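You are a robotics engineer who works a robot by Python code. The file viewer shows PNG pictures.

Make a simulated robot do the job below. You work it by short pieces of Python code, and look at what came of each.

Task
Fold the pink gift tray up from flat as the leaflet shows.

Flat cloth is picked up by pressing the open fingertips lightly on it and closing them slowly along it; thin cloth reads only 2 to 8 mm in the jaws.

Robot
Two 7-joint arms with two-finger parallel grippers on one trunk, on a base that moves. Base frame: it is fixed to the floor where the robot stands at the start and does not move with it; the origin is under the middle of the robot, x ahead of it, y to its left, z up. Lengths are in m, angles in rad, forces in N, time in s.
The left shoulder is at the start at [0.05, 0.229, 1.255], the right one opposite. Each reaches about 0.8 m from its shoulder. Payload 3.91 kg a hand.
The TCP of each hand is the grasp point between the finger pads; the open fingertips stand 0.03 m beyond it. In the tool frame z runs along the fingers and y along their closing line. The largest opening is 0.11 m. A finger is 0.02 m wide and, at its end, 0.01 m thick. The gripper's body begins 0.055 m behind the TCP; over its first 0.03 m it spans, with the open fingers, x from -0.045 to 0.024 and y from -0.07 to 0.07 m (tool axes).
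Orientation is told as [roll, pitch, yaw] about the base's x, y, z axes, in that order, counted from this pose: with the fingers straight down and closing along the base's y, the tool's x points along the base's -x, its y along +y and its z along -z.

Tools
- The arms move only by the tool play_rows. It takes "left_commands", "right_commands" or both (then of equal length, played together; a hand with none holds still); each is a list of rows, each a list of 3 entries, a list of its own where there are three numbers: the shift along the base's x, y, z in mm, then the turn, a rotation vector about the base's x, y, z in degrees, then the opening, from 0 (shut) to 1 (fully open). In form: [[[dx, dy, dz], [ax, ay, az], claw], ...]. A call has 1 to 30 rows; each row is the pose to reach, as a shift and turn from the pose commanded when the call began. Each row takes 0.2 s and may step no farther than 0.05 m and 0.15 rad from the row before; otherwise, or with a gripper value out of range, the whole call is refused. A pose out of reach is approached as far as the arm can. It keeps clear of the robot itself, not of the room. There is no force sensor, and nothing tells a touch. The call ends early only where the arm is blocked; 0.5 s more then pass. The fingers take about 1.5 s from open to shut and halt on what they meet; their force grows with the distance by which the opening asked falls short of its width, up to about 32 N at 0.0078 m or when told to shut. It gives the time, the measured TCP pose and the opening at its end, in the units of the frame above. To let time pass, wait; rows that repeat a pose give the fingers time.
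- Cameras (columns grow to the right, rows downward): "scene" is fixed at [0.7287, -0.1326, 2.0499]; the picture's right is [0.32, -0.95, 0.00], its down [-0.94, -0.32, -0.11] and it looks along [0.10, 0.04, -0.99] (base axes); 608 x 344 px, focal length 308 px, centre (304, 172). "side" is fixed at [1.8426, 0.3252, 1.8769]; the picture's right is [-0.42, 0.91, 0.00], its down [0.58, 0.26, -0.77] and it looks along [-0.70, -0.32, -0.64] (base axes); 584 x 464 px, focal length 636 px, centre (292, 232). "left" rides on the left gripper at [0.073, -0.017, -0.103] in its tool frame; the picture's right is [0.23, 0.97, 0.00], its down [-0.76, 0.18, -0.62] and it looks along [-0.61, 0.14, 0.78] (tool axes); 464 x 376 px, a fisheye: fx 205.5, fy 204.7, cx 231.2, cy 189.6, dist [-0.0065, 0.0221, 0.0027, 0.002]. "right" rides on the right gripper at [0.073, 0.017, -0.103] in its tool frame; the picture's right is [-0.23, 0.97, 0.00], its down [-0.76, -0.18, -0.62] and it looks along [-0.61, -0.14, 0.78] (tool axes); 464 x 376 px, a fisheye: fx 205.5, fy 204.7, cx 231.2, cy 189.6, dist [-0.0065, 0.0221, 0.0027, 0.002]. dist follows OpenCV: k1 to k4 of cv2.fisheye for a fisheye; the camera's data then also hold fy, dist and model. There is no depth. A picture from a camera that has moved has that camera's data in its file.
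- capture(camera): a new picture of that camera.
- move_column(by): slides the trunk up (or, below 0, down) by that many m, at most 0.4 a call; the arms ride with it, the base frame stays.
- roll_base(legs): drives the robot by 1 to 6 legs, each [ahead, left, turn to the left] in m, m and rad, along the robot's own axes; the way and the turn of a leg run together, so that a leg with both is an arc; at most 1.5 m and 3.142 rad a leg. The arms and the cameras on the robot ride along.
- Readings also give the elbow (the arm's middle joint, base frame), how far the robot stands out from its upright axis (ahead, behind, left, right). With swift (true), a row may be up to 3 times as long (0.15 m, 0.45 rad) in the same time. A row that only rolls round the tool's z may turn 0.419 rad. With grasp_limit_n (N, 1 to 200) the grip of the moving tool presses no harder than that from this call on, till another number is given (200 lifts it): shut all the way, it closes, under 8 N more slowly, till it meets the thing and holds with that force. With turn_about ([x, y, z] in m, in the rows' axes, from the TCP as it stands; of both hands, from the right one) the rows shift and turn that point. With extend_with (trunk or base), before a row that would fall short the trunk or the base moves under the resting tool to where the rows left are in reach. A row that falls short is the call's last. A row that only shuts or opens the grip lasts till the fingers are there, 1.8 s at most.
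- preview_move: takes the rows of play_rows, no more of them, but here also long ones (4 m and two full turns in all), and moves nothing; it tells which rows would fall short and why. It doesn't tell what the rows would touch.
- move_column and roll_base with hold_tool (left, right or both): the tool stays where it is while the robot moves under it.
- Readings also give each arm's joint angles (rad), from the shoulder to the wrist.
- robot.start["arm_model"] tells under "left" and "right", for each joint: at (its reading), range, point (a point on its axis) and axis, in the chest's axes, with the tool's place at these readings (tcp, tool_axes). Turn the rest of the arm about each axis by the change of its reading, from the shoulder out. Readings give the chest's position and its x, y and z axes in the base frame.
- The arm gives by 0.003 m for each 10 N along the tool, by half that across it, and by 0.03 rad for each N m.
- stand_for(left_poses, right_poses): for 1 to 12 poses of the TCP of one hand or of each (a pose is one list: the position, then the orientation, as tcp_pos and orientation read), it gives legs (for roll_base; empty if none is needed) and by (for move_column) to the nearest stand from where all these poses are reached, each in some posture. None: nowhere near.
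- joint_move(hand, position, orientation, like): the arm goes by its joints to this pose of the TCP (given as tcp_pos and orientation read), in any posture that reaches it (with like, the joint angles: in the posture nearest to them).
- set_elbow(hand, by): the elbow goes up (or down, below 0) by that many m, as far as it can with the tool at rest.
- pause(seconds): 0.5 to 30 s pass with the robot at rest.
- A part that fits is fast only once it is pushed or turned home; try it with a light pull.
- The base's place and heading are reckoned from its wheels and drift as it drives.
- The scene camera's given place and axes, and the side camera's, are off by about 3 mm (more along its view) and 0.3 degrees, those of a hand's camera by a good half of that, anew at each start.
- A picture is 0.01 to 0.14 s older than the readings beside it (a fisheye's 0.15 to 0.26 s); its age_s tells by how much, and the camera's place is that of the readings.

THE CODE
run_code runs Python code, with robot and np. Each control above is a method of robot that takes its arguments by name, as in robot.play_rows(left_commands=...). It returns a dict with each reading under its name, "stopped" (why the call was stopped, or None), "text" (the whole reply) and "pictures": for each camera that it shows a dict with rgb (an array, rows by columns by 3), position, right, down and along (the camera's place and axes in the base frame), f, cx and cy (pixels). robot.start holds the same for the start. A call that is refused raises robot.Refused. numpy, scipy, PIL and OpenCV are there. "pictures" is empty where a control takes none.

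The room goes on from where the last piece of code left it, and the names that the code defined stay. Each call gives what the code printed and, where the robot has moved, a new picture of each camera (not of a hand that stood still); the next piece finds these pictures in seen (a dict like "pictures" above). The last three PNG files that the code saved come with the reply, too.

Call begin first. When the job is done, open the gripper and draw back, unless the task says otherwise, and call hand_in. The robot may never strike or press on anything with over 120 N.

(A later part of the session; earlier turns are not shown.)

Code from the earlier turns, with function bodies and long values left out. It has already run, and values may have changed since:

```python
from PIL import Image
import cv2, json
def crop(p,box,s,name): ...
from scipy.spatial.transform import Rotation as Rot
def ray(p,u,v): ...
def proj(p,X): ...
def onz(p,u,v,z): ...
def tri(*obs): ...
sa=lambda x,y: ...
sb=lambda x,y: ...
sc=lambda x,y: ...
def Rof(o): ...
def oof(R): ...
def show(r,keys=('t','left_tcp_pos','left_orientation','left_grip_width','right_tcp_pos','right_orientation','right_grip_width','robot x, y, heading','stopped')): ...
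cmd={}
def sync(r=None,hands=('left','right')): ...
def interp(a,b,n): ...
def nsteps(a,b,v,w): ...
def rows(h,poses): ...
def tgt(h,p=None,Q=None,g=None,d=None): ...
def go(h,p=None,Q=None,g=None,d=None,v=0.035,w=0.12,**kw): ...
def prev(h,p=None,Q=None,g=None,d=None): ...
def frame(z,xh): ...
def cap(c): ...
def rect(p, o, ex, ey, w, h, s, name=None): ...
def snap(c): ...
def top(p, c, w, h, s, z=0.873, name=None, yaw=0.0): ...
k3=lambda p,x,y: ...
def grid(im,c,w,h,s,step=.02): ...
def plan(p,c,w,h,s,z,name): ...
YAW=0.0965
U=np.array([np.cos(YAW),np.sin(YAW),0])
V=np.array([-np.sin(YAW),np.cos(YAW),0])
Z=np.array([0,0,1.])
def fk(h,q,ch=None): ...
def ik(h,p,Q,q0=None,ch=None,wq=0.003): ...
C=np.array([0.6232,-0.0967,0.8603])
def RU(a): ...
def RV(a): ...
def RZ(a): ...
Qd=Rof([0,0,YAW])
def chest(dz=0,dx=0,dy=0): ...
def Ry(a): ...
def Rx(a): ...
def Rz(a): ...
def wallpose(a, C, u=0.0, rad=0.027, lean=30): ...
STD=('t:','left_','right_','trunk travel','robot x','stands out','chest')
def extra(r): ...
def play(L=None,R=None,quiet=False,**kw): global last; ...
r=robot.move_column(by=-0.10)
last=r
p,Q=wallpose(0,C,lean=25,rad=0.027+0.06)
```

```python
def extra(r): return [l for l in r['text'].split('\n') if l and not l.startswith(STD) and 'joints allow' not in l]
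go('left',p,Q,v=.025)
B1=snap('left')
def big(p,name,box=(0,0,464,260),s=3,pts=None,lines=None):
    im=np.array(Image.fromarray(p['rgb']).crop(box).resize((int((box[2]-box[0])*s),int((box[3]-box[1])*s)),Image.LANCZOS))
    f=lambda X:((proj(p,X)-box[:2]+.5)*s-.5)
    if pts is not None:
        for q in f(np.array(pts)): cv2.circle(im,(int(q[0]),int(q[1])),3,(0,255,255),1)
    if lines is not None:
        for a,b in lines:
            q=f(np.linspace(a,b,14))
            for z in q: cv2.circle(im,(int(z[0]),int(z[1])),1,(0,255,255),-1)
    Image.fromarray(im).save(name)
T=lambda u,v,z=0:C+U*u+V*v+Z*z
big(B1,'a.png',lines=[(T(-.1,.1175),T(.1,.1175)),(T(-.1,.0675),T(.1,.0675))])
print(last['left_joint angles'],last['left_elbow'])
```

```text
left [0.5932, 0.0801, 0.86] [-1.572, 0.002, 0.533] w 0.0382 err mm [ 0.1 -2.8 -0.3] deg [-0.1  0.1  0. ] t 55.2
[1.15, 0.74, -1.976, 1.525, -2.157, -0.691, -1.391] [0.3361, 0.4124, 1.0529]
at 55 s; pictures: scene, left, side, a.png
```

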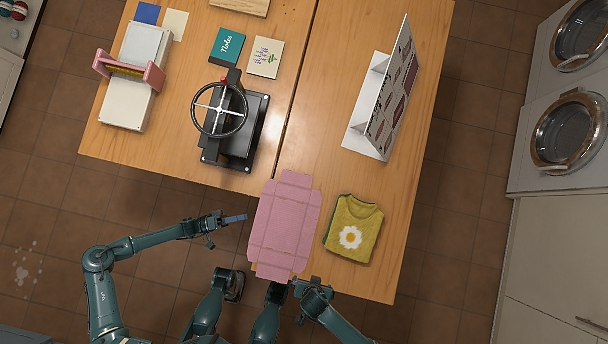

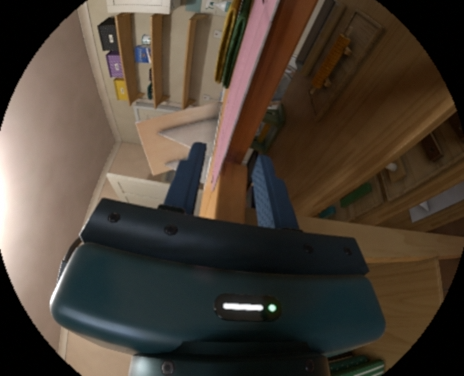

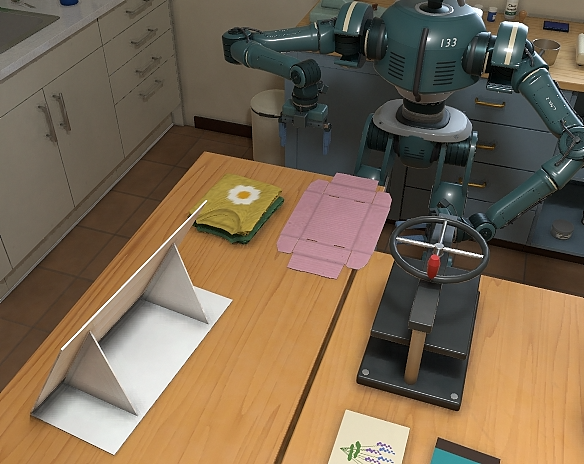

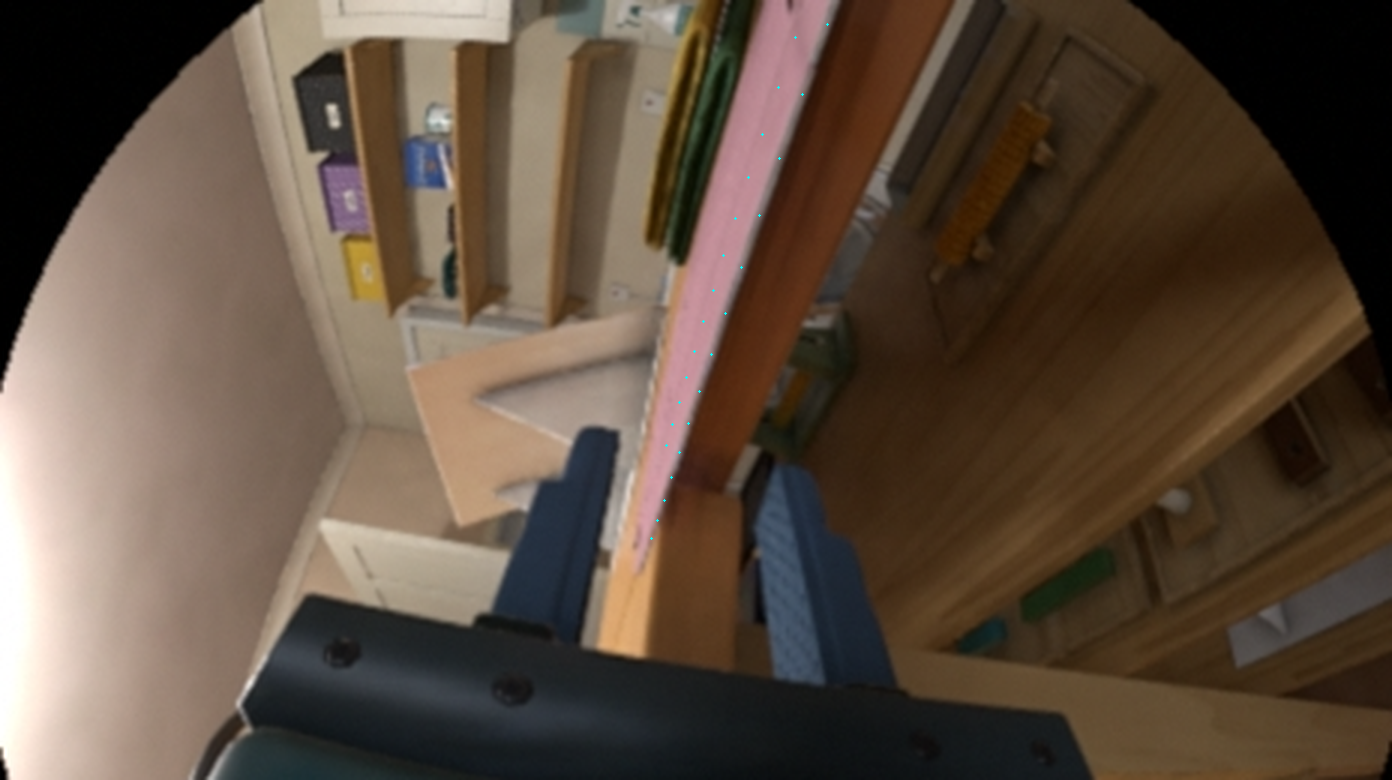

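```python
C[2]=0.8597
p,Q=wallpose(0,C,lean=25,rad=0.029)
go('left',p,Q,v=.015)
go('left',g=0.0,grasp_limit_n=20)
go('left')
B2=snap('left'); big(B2,'a.png',lines=[(T(-.1,.1175),T(.1,.1175)),(T(-.1,.0675),T(.1,.0675))])
```

```text
left [0.5979, 0.0259, 0.8592] [-1.567, 0.002, 0.534] w 0.0382 err mm [-0.8  0.7 -0.5] deg [0.1 0.2 0.1] t 56.3
left [0.5967, 0.0255, 0.862] [-1.57, -0.001, 0.532] w 0.001 err mm [-2.   0.3  2.3] deg [ 0.1 -0.  -0. ] t 58.3
left [0.5967, 0.0255, 0.862] [-1.57, -0.001, 0.532] w 0.001 err mm [-2.   0.3  2.3] deg [ 0.1 -0.  -0. ] t 58.6
at 59 s; pictures: scene, left, side, a.png
```

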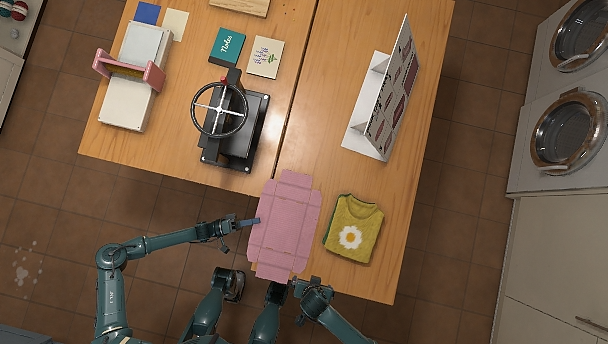

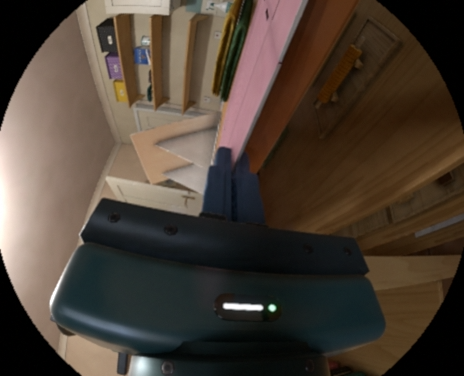

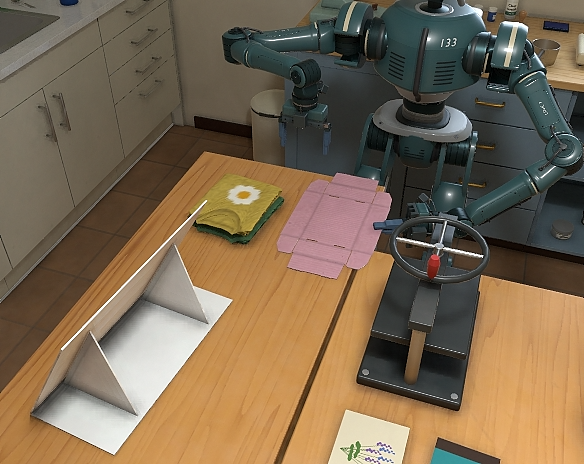

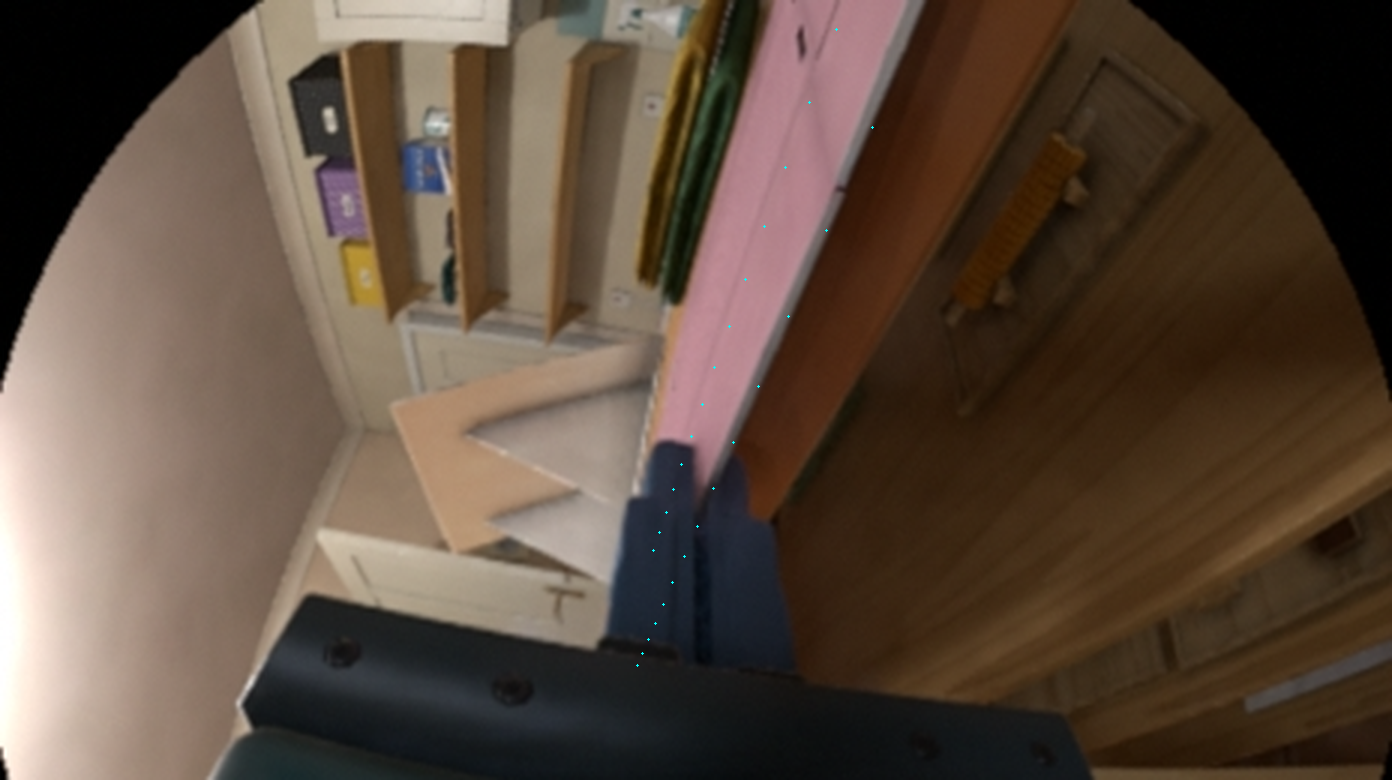

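```python
def arc(a0,a1,step=4,lift=0.002,g=0.,**k):
    n=int(np.ceil(abs(a1-a0)/step)); out=[]
    for a in np.linspace(a0,a1,n+1)[1:]:
        p,Q=wallpose(a,C,**k); out.append([p+Z*lift,Q,g])
    return out
play(L=arc(0,60,lean=25,rad=0.029))
def views(name='a.png',sc=(225,150,345,300),sd=(255,145,415,295)):
    a=Image.fromarray(cap('scene')['rgb']).crop(sc);b=Image.fromarray(cap('side')['rgb']).crop(sd)
    a=a.resize((a.width*5,a.height*5),Image.LANCZOS);b=b.resize((b.width*5,b.height*5),Image.LANCZOS)
    im=Image.new('RGB',(a.width+b.width,max(a.height,b.height)));im.paste(a,(0,0));im.paste(b,(a.width,0));im.save(name)
views()
```

```text
left [0.6013, -0.0022, 0.9096] [-0.568, -0.374, 0.33] w 0.0011 err mm [-0.1  0.6 -0.8] deg [-0.1  0.   0.2] t 62.1
at 62 s; pictures: scene, left, side, a.png
```

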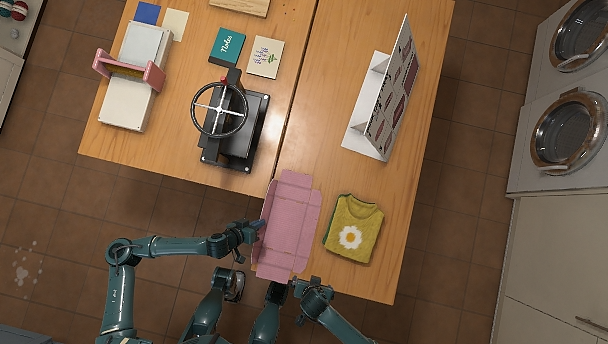

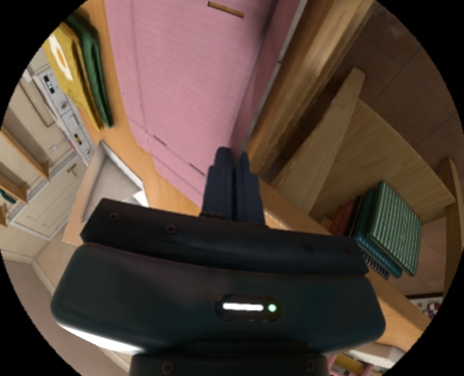

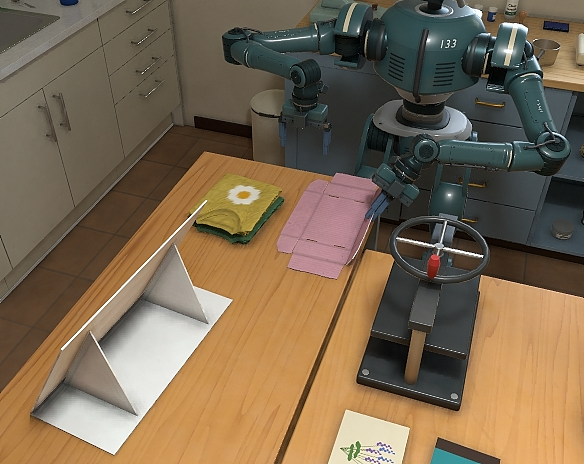

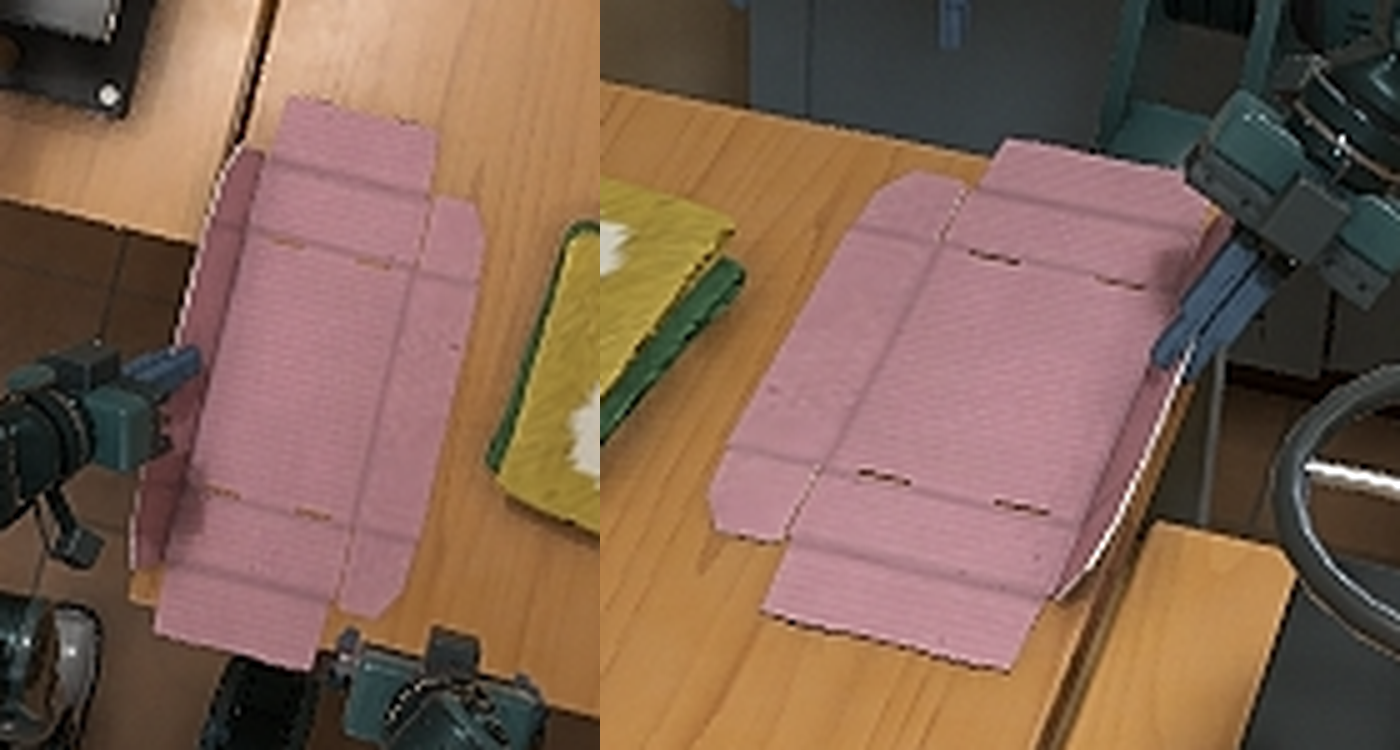

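```python
go('right',[0.45,-0.43,1.03])
play(L=arc(60,112,lean=25,rad=0.029))
robot.pause(seconds=1)
views('a.png')
play(L=arc(112,90,lean=25,rad=0.029,lift=0.001))
go('left',g=0.6); go('left')
B3=snap('left'); big(B3,'b.png',lines=[(T(-.1,.0675,.05),T(.1,.0675,.05)),(T(-.1,.0675),T(.1,.0675))])
views('c.png')
```

```text
right [0.449, -0.4278, 1.0304] [0.003, -0.002, 0.085] w 0.11 err mm [-1.   2.2  0.4] deg [ 0.2 -0.1  0. ] t 63.8
left [0.6036, -0.0518, 0.9142] [0.424, -0.402, -0.074] w 0.001 err mm [-2.5 -0.1  0.4] deg [0.2 0.  0.2] t 66.8
left [0.6044, -0.0319, 0.9186] [0.0, -0.439, 0.097] w 0.001 err mm [ 0.3 -1.2  1.7] deg [ 0.  -0.2  0. ] t 69.5
left [0.6034, -0.0312, 0.9152] [0.003, -0.438, 0.099] w 0.0659 err mm [-0.7 -0.5 -1.7] deg [ 0.2 -0.1  0.2] t 70.6
left [0.6033, -0.0313, 0.9151] [0.003, -0.438, 0.099] w 0.0659 err mm [-0.8 -0.6 -1.8] deg [ 0.2 -0.1  0.2] t 70.9
at 71 s; pictures: scene, right, left, side, a.png, b.png, c.png
```

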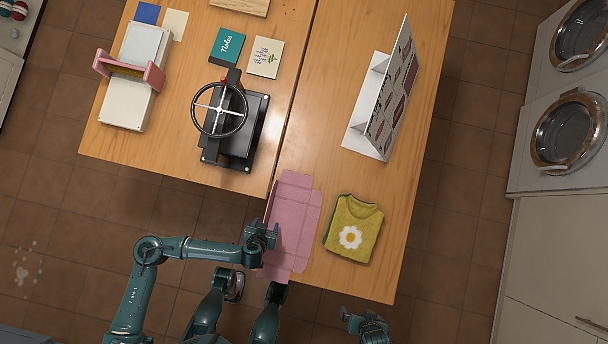

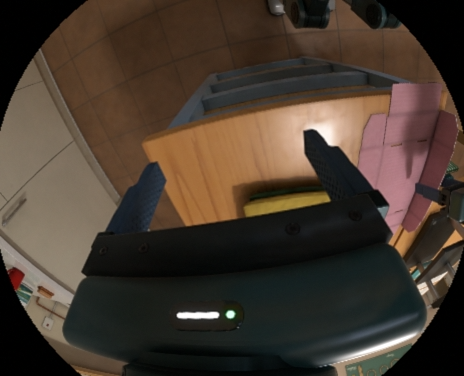

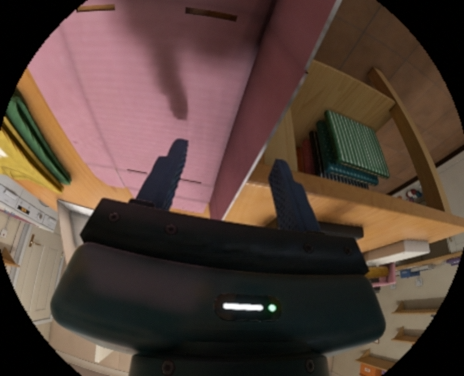

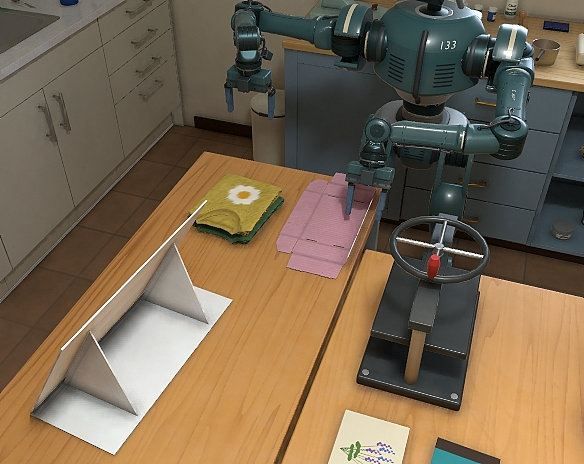

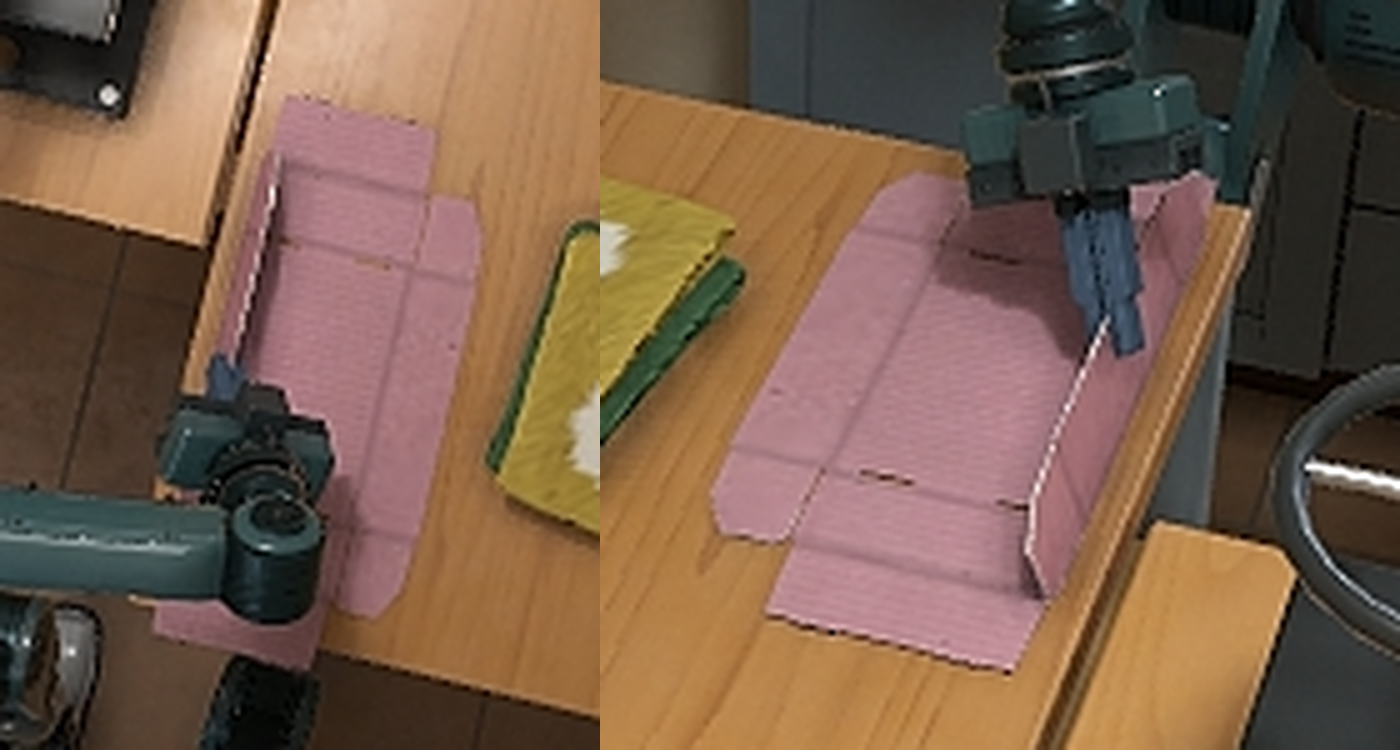

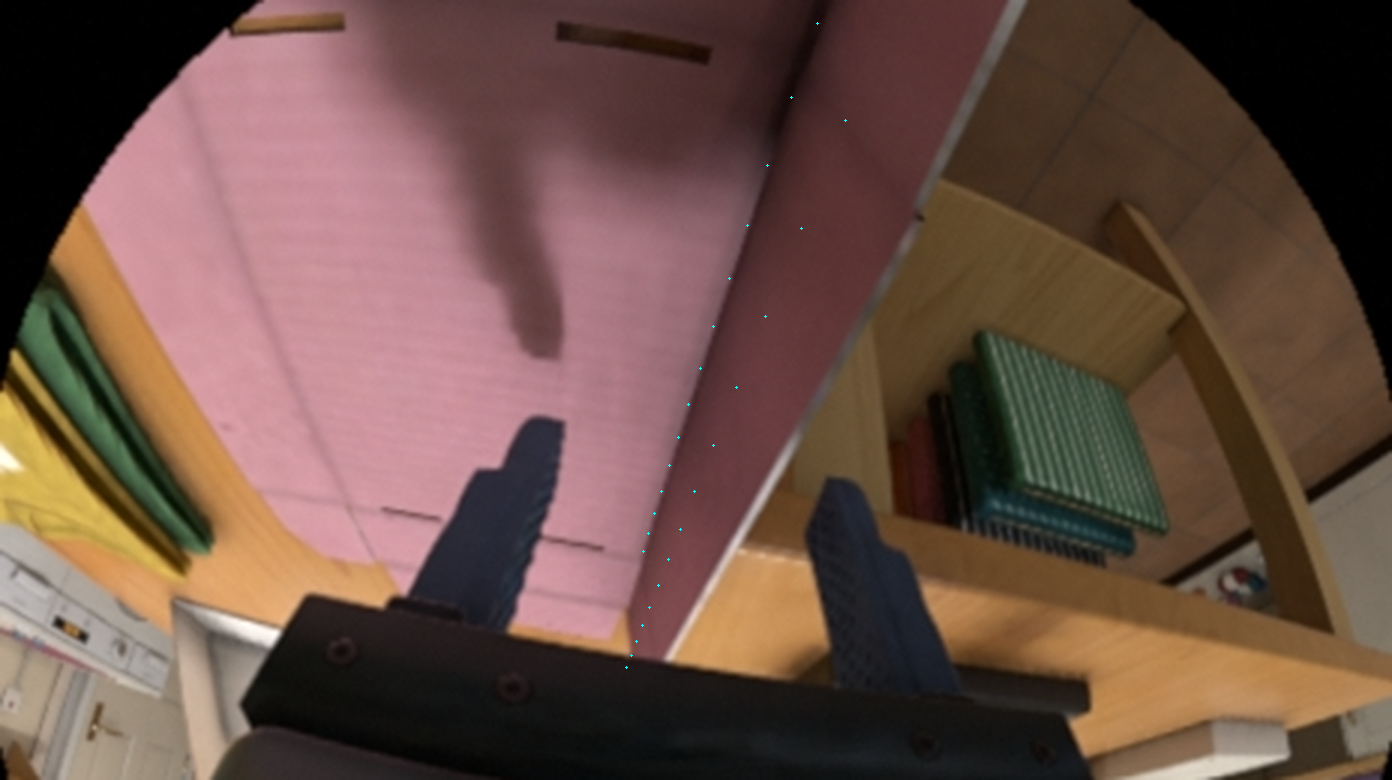

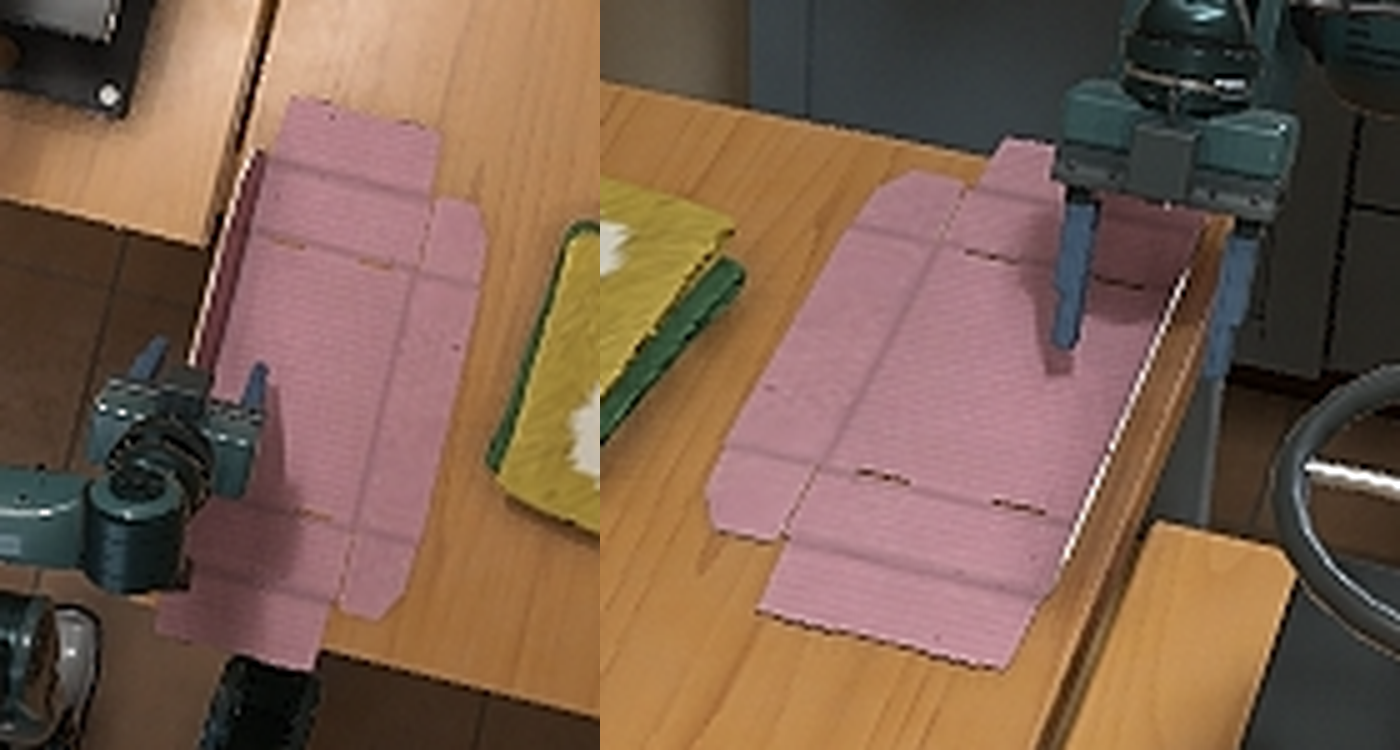

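```python
def hinge_angle(p,px,H,axis,e0,rad):
    # angle about axis (through H), from e0, at which a line parallel to the axis at distance rad meets the pixel's ray
    o,d=ray(p,*px); e1=np.cross(axis,e0)
    o2=np.array([(o-H)@e0,(o-H)@e1]); d2=np.array([d@e0,d@e1])
    a=d2@d2;b=2*o2@d2;c=o2@o2-rad**2;D=b*b-4*a*c
    if D<0: return None
    return [round(float(np.degrees(np.arctan2(*(o2+t*d2)[::-1]))),1) for t in ((-b-np.sqrt(D))/2/a,(-b+np.sqrt(D))/2/a)]
for x,y in ((915,220),(790,447),(700,605)):
    print(hinge_angle(B3,k3(B3,x,y)[1:],T(0,.0675),U,V,.05))
robot.pause(seconds=10)
B4=snap('left'); big(B4,'a.png',lines=[(T(-.1,.0675)+RU(a)@V*.05,T(.1,.0675)+RU(a)@V*.05) for a in (70,80)]+[(T(-.1,.0675),T(.1,.0675))])
```

```text
[74.7, -30.7]
[74.3, -29.8]
[74.0, -29.2]
at 81 s; pictures: scene, side, a.png
```

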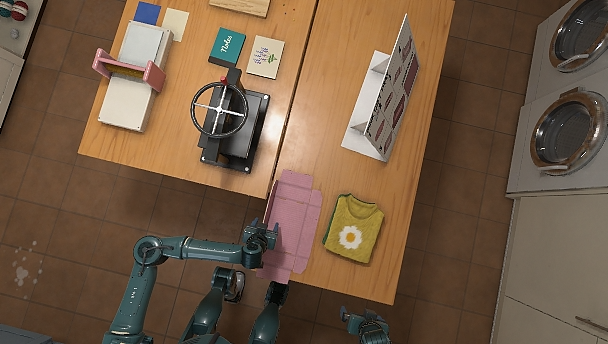

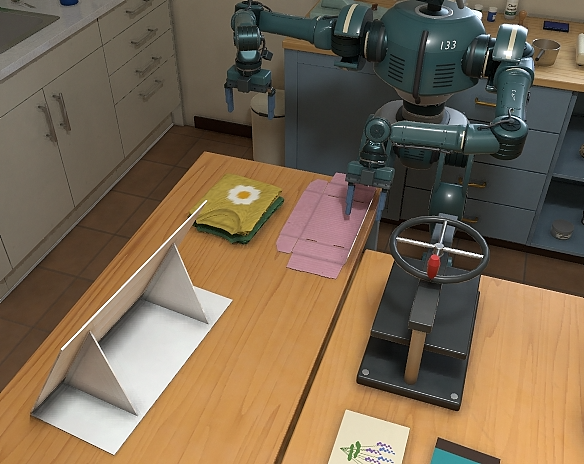

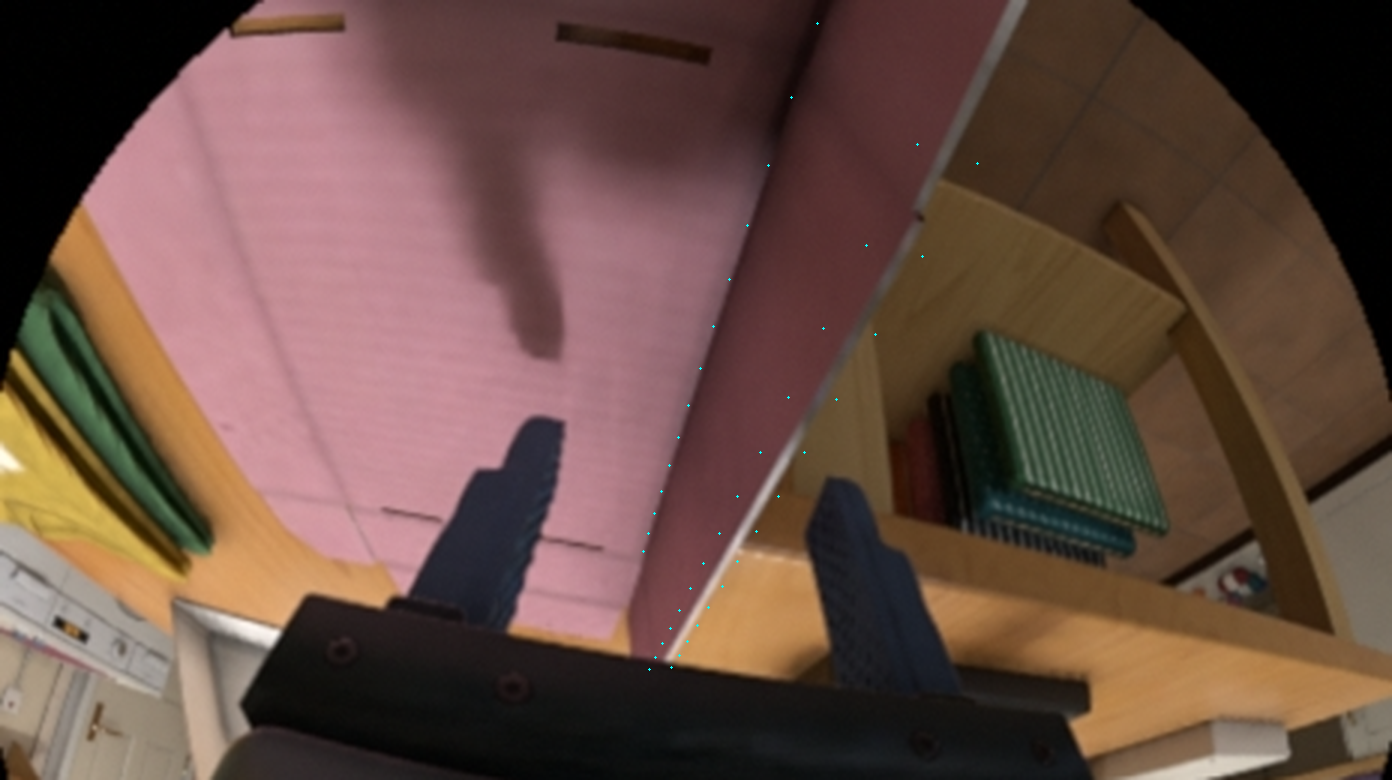

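```python
play(L=arc(90,76,lean=25,rad=0.029,lift=0.001,g=.6))
go('left',g=0.); go('left')
ps=arc(76,132,lean=25,rad=0.029)
print(robot.preview_move(left_commands=rows('left',ps))['text'])
print(last['left_joint angles'],last['left_elbow'])
```

```text
left [0.6012, -0.0174, 0.9137] [-0.264, -0.42, 0.209] w 0.0659 err mm [-1.6 -0.2 -1.5] deg [0.2 0.2 0.1] t 82.2
left [0.6012, -0.0175, 0.9141] [-0.267, -0.423, 0.209] w 0.0016 err mm [-1.6 -0.3 -1.1] deg [ 0.1 -0.   0. ] t 84.6
left [0.6021, -0.0165, 0.9144] [-0.267, -0.423, 0.211] w 0.0015 err mm [-0.7  0.7 -0.8] deg [ 0.1 -0.   0.2] t 85.2
every row is in reach
[1.306, 0.316, -1.484, 1.726, -2.224, 1.323, -1.635] [0.4229, 0.302, 1.0723]
at 85 s; pictures: scene, left, side
```

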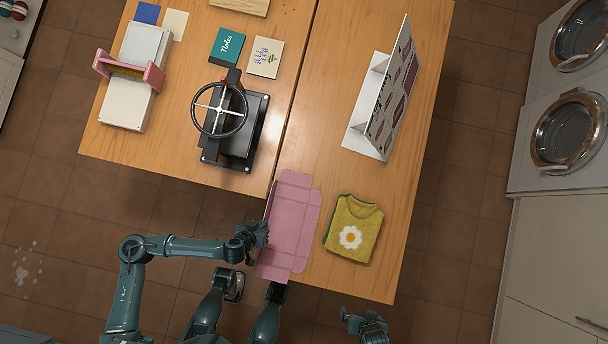

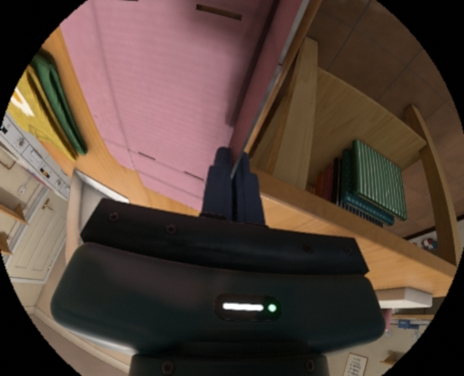

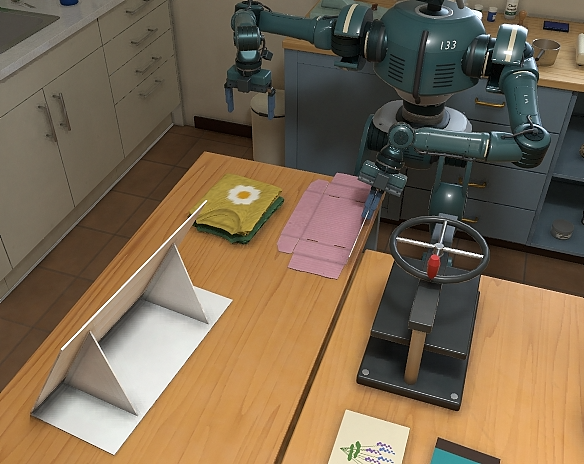

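```python
play(L=ps)
robot.pause(seconds=1)
views('a.png')
play(L=arc(132,90,lean=25,rad=0.029,lift=0.001))
go('left',g=0.5); go('left')
B4=snap('left'); big(B4,'b.png',lines=[(T(-.1,.0675)+RU(a)@V*.05,T(.1,.0675)+RU(a)@V*.05) for a in (80,90,100)]+[(T(-.1,.0675),T(.1,.0675))])
```

```text
left [0.6059, -0.0671, 0.9027] [0.78, -0.318, -0.202] w 0.0015 err mm [-1.8  1.1 -0.8] deg [-0.1  0.1  0.2] t 88.6
left [0.6036, -0.0305, 0.9161] [0.002, -0.439, 0.096] w 0.0015 err mm [-0.5  0.2 -0.8] deg [ 0.1 -0.1  0. ] t 92.2
left [0.604, -0.031, 0.9157] [0.001, -0.436, 0.098] w 0.0549 err mm [-0.1 -0.3 -1.2] deg [0.  0.  0.1] t 93.1
left [0.604, -0.0311, 0.9157] [0.001, -0.436, 0.098] w 0.0549 err mm [-0.1 -0.4 -1.2] deg [0.  0.  0.1] t 93.4
at 93 s; pictures: scene, left, side, a.png, b.png
```

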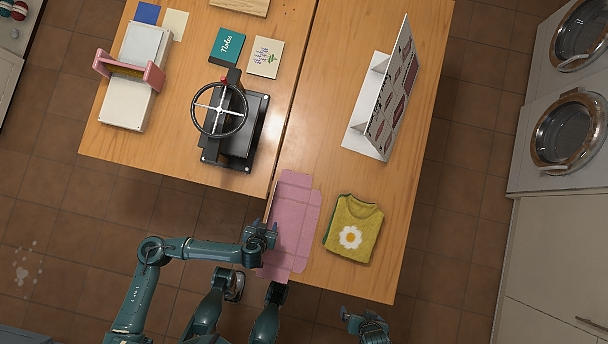

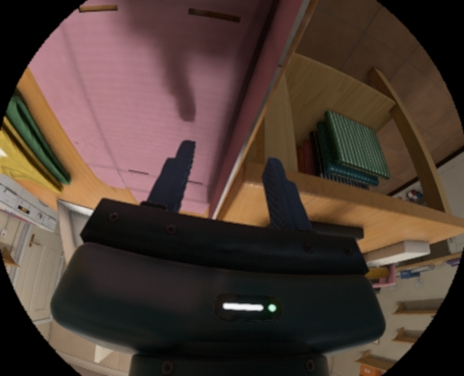

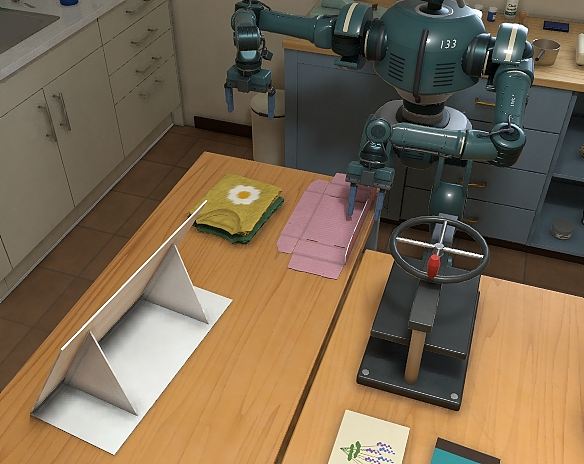

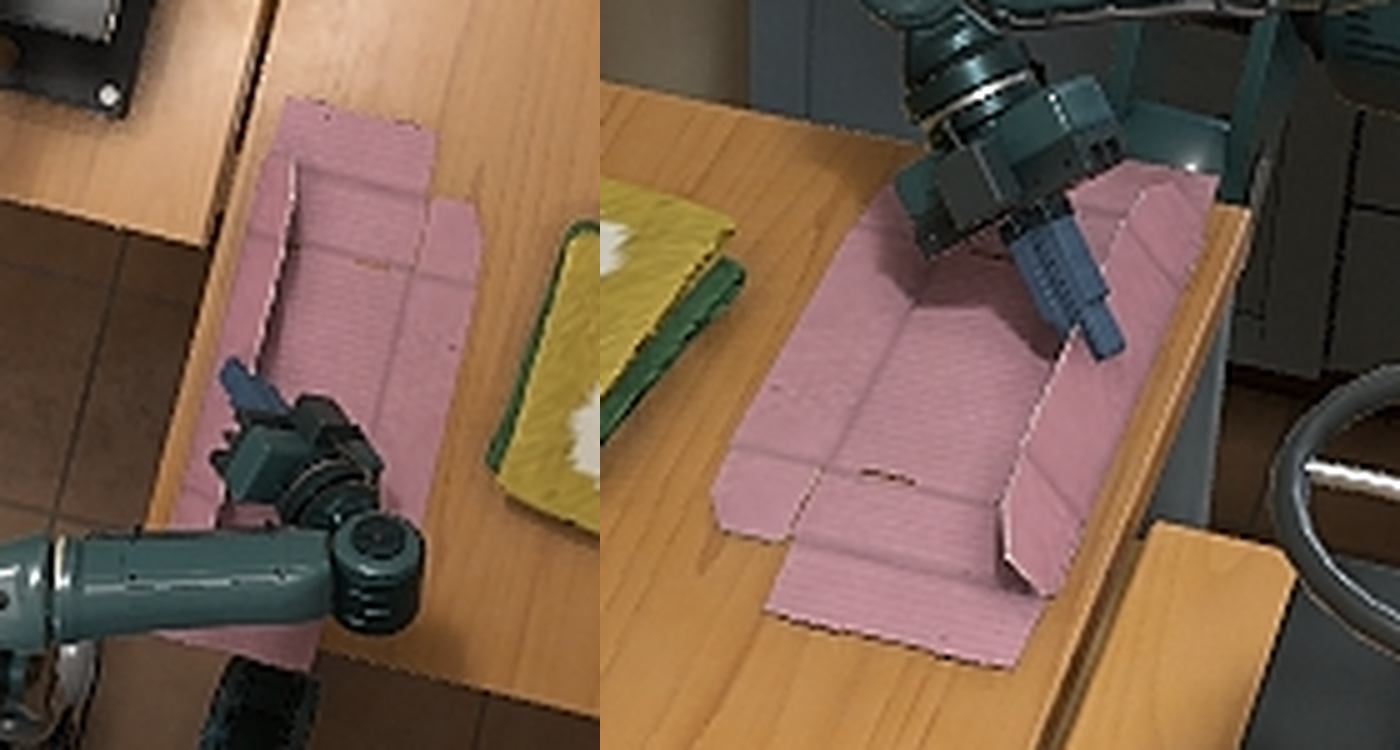

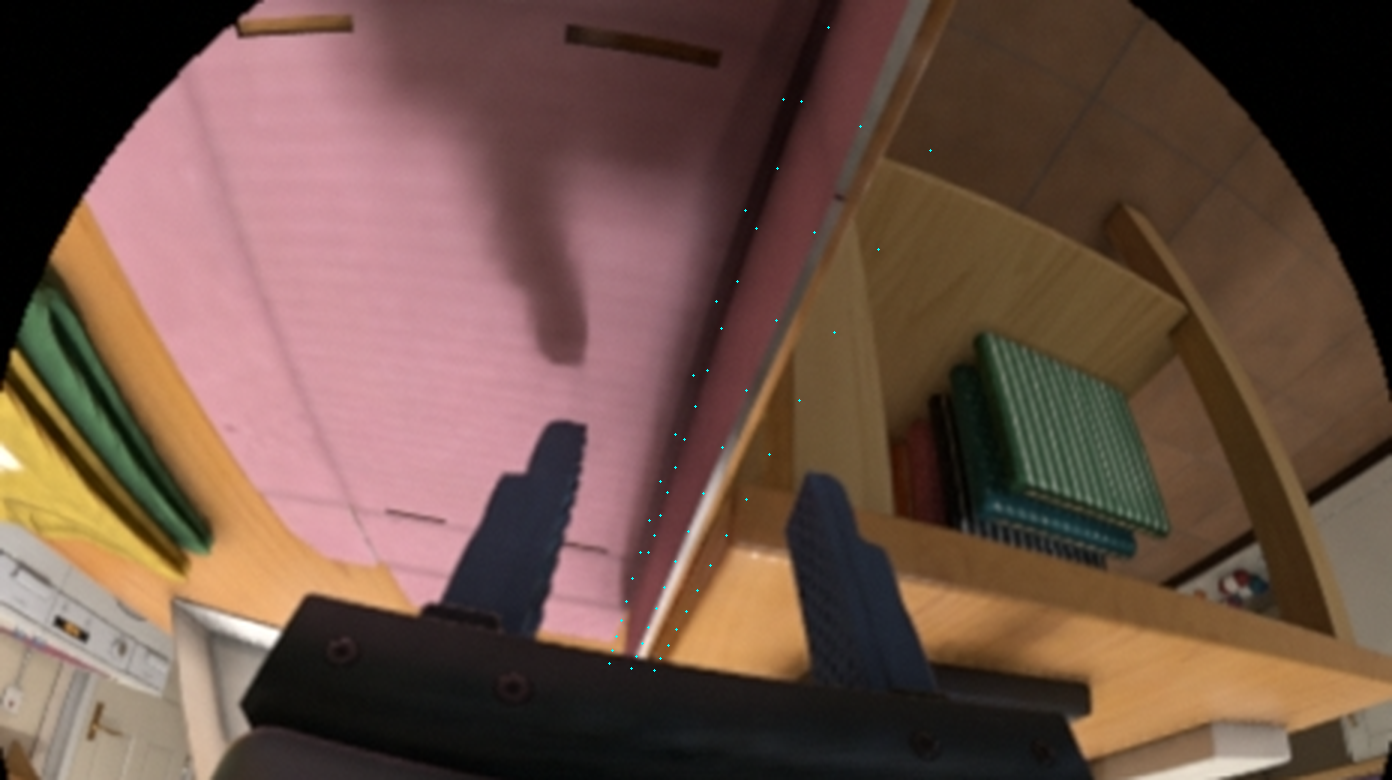

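```python
go('left',d=[-0.02,0,0.07])
LP=np.array([0.50,0.22,1.02])
go('left',LP,RU(-20)@RV(-20)@Qd)
def seq(h,keys,v=0.035,w=0.12):
    out=[];a=cmd[h]
    for b in keys:
        b=[np.array(b[0],float),b[1],b[2] if len(b)>2 else a[2]]
        out+=interp(a,b,nsteps(a,b,v,w));a=b
    return out
def run(h,ps,**k): return play(L=ps,**k) if h=='left' else play(R=ps,**k)
def pv(h,ps):
    idx=np.unique(np.linspace(0,len(ps)-1,min(30,len(ps))).round().astype(int))
    print(robot.preview_move(**{h+'_commands':rows(h,[ps[i] for i in idx])})['text'])
ps=seq('right',[([0.55,-0.2,1.02],RZ(-90)@Qd,.4),(T(0,.069,.13),RZ(-180)@Qd,.4)])
pv('right',ps)
```

```text
left [0.5834, -0.0299, 0.9851] [0.001, -0.436, 0.098] w 0.0549 err mm [-0.7  0.8 -1.8] deg [0.  0.  0.1] t 94.5
left [0.4968, 0.2159, 1.0197] [-0.367, -0.33, 0.221] w 0.0549 err mm [-3.2 -4.1 -0.3] deg [ 0.2 -0.1  0.1] t 96.6
every row is in reach
at 97 s; pictures: scene, left, side
```

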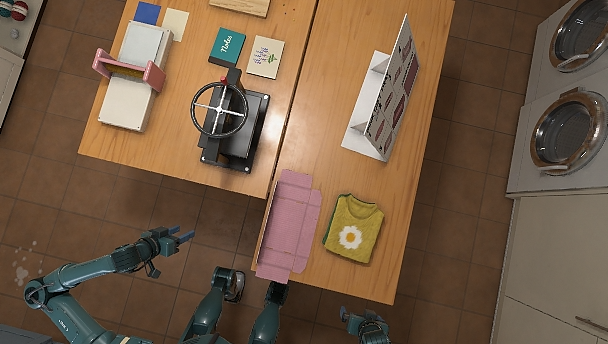

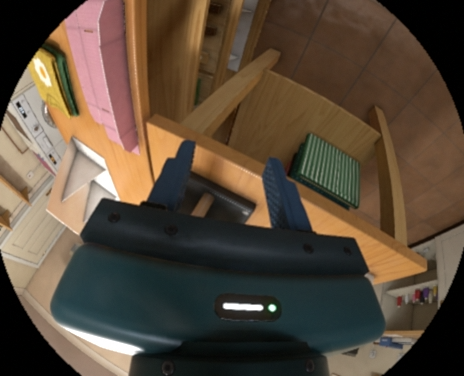

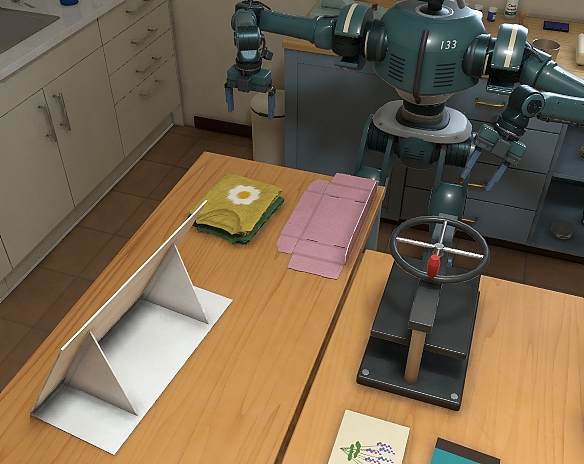

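```python
run('right',ps); print(last['right_joint angles'])
D1=snap('right')
def model(C,yaw,wl=90,wr=0):
    u=np.array([np.cos(yaw),np.sin(yaw),0]);v=np.array([-np.sin(yaw),np.cos(yaw),0]);t=lambda a,b,z=0:C+u*a+v*b+Z*(z+.001)
    L=[(t(-.1,s*.0675),t(.1,s*.0675)) for s in(1,-1)]+[(t(s*.1,-.0675),t(s*.1,.0675)) for s in(1,-1)]
    for s,a in((1,wl),(-1,wr)):
        b=s*(.0675+.05*np.cos(np.radians(a)));z=.05*np.sin(np.radians(a))
        L+=[(t(-.1,b,z),t(.1,b,z))]+[(t(e*.1,s*.0675),t(e*.1,b,z)) for e in(1,-1)]
    return L
big(D1,'a.png',lines=model(C,YAW))
```

```text
right [0.6174, -0.0256, 0.9906] [0.003, -0.005, -3.045] w 0.044 err mm [0.8 2.4 0.9] deg [-0.2  0.3  0. ] t 102.4
[1.543, 0.265, -1.443, 1.367, -1.62, 1.686, 1.084]
at 102 s; pictures: scene, right, side, a.png
```

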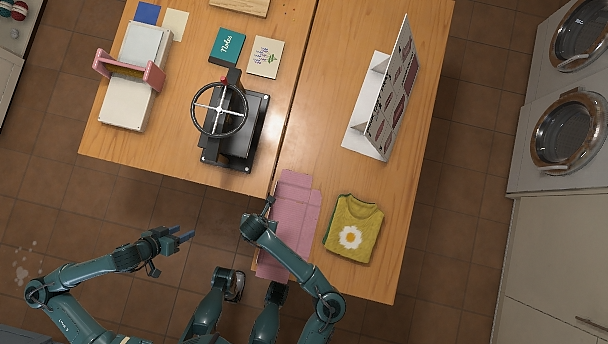

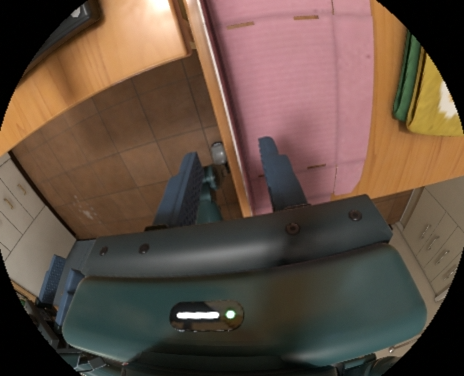

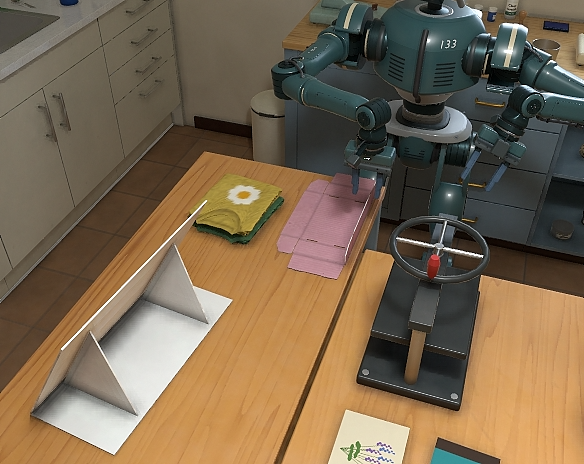

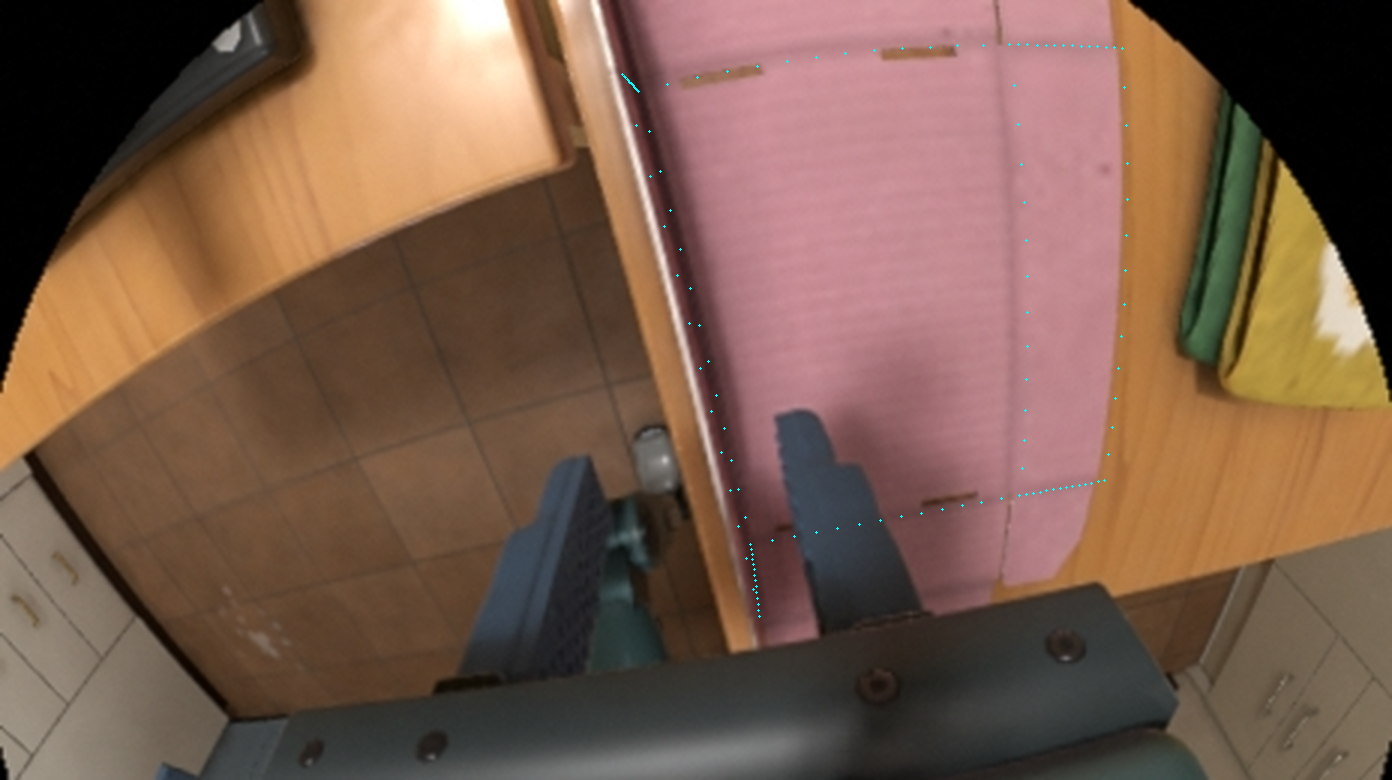

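```python
go('right',T(0.001,.069,.047),v=.02)
go('right',g=0.,grasp_limit_n=32); go('right')
go('right',d=[0,0,.05],v=.008)
views('a.png')
L1=snap('left'); big(L1,'b.png')
```

```text
right [0.6169, -0.0259, 0.9049] [0.001, 0.0, -3.043] w 0.044 err mm [-0.6  2.  -1.8] deg [-0.1 -0.   0.1] t 103.9
right [0.6169, -0.026, 0.9047] [0.001, 0.0, -3.043] w 0.0014 err mm [-0.6  1.9 -2. ] deg [-0.1 -0.   0.1] t 104.8
right [0.6169, -0.026, 0.9047] [0.001, 0.0, -3.043] w 0.0013 err mm [-0.6  1.9 -2. ] deg [-0.1 -0.   0.1] t 105.1
right [0.6191, -0.0279, 0.9561] [-0.001, 0.0, -3.043] w 0.0013 err mm [ 1.6  0.  -0.6] deg [0.1 0.  0.1] t 107.0
at 107 s; pictures: scene, right, side, a.png, b.png
```

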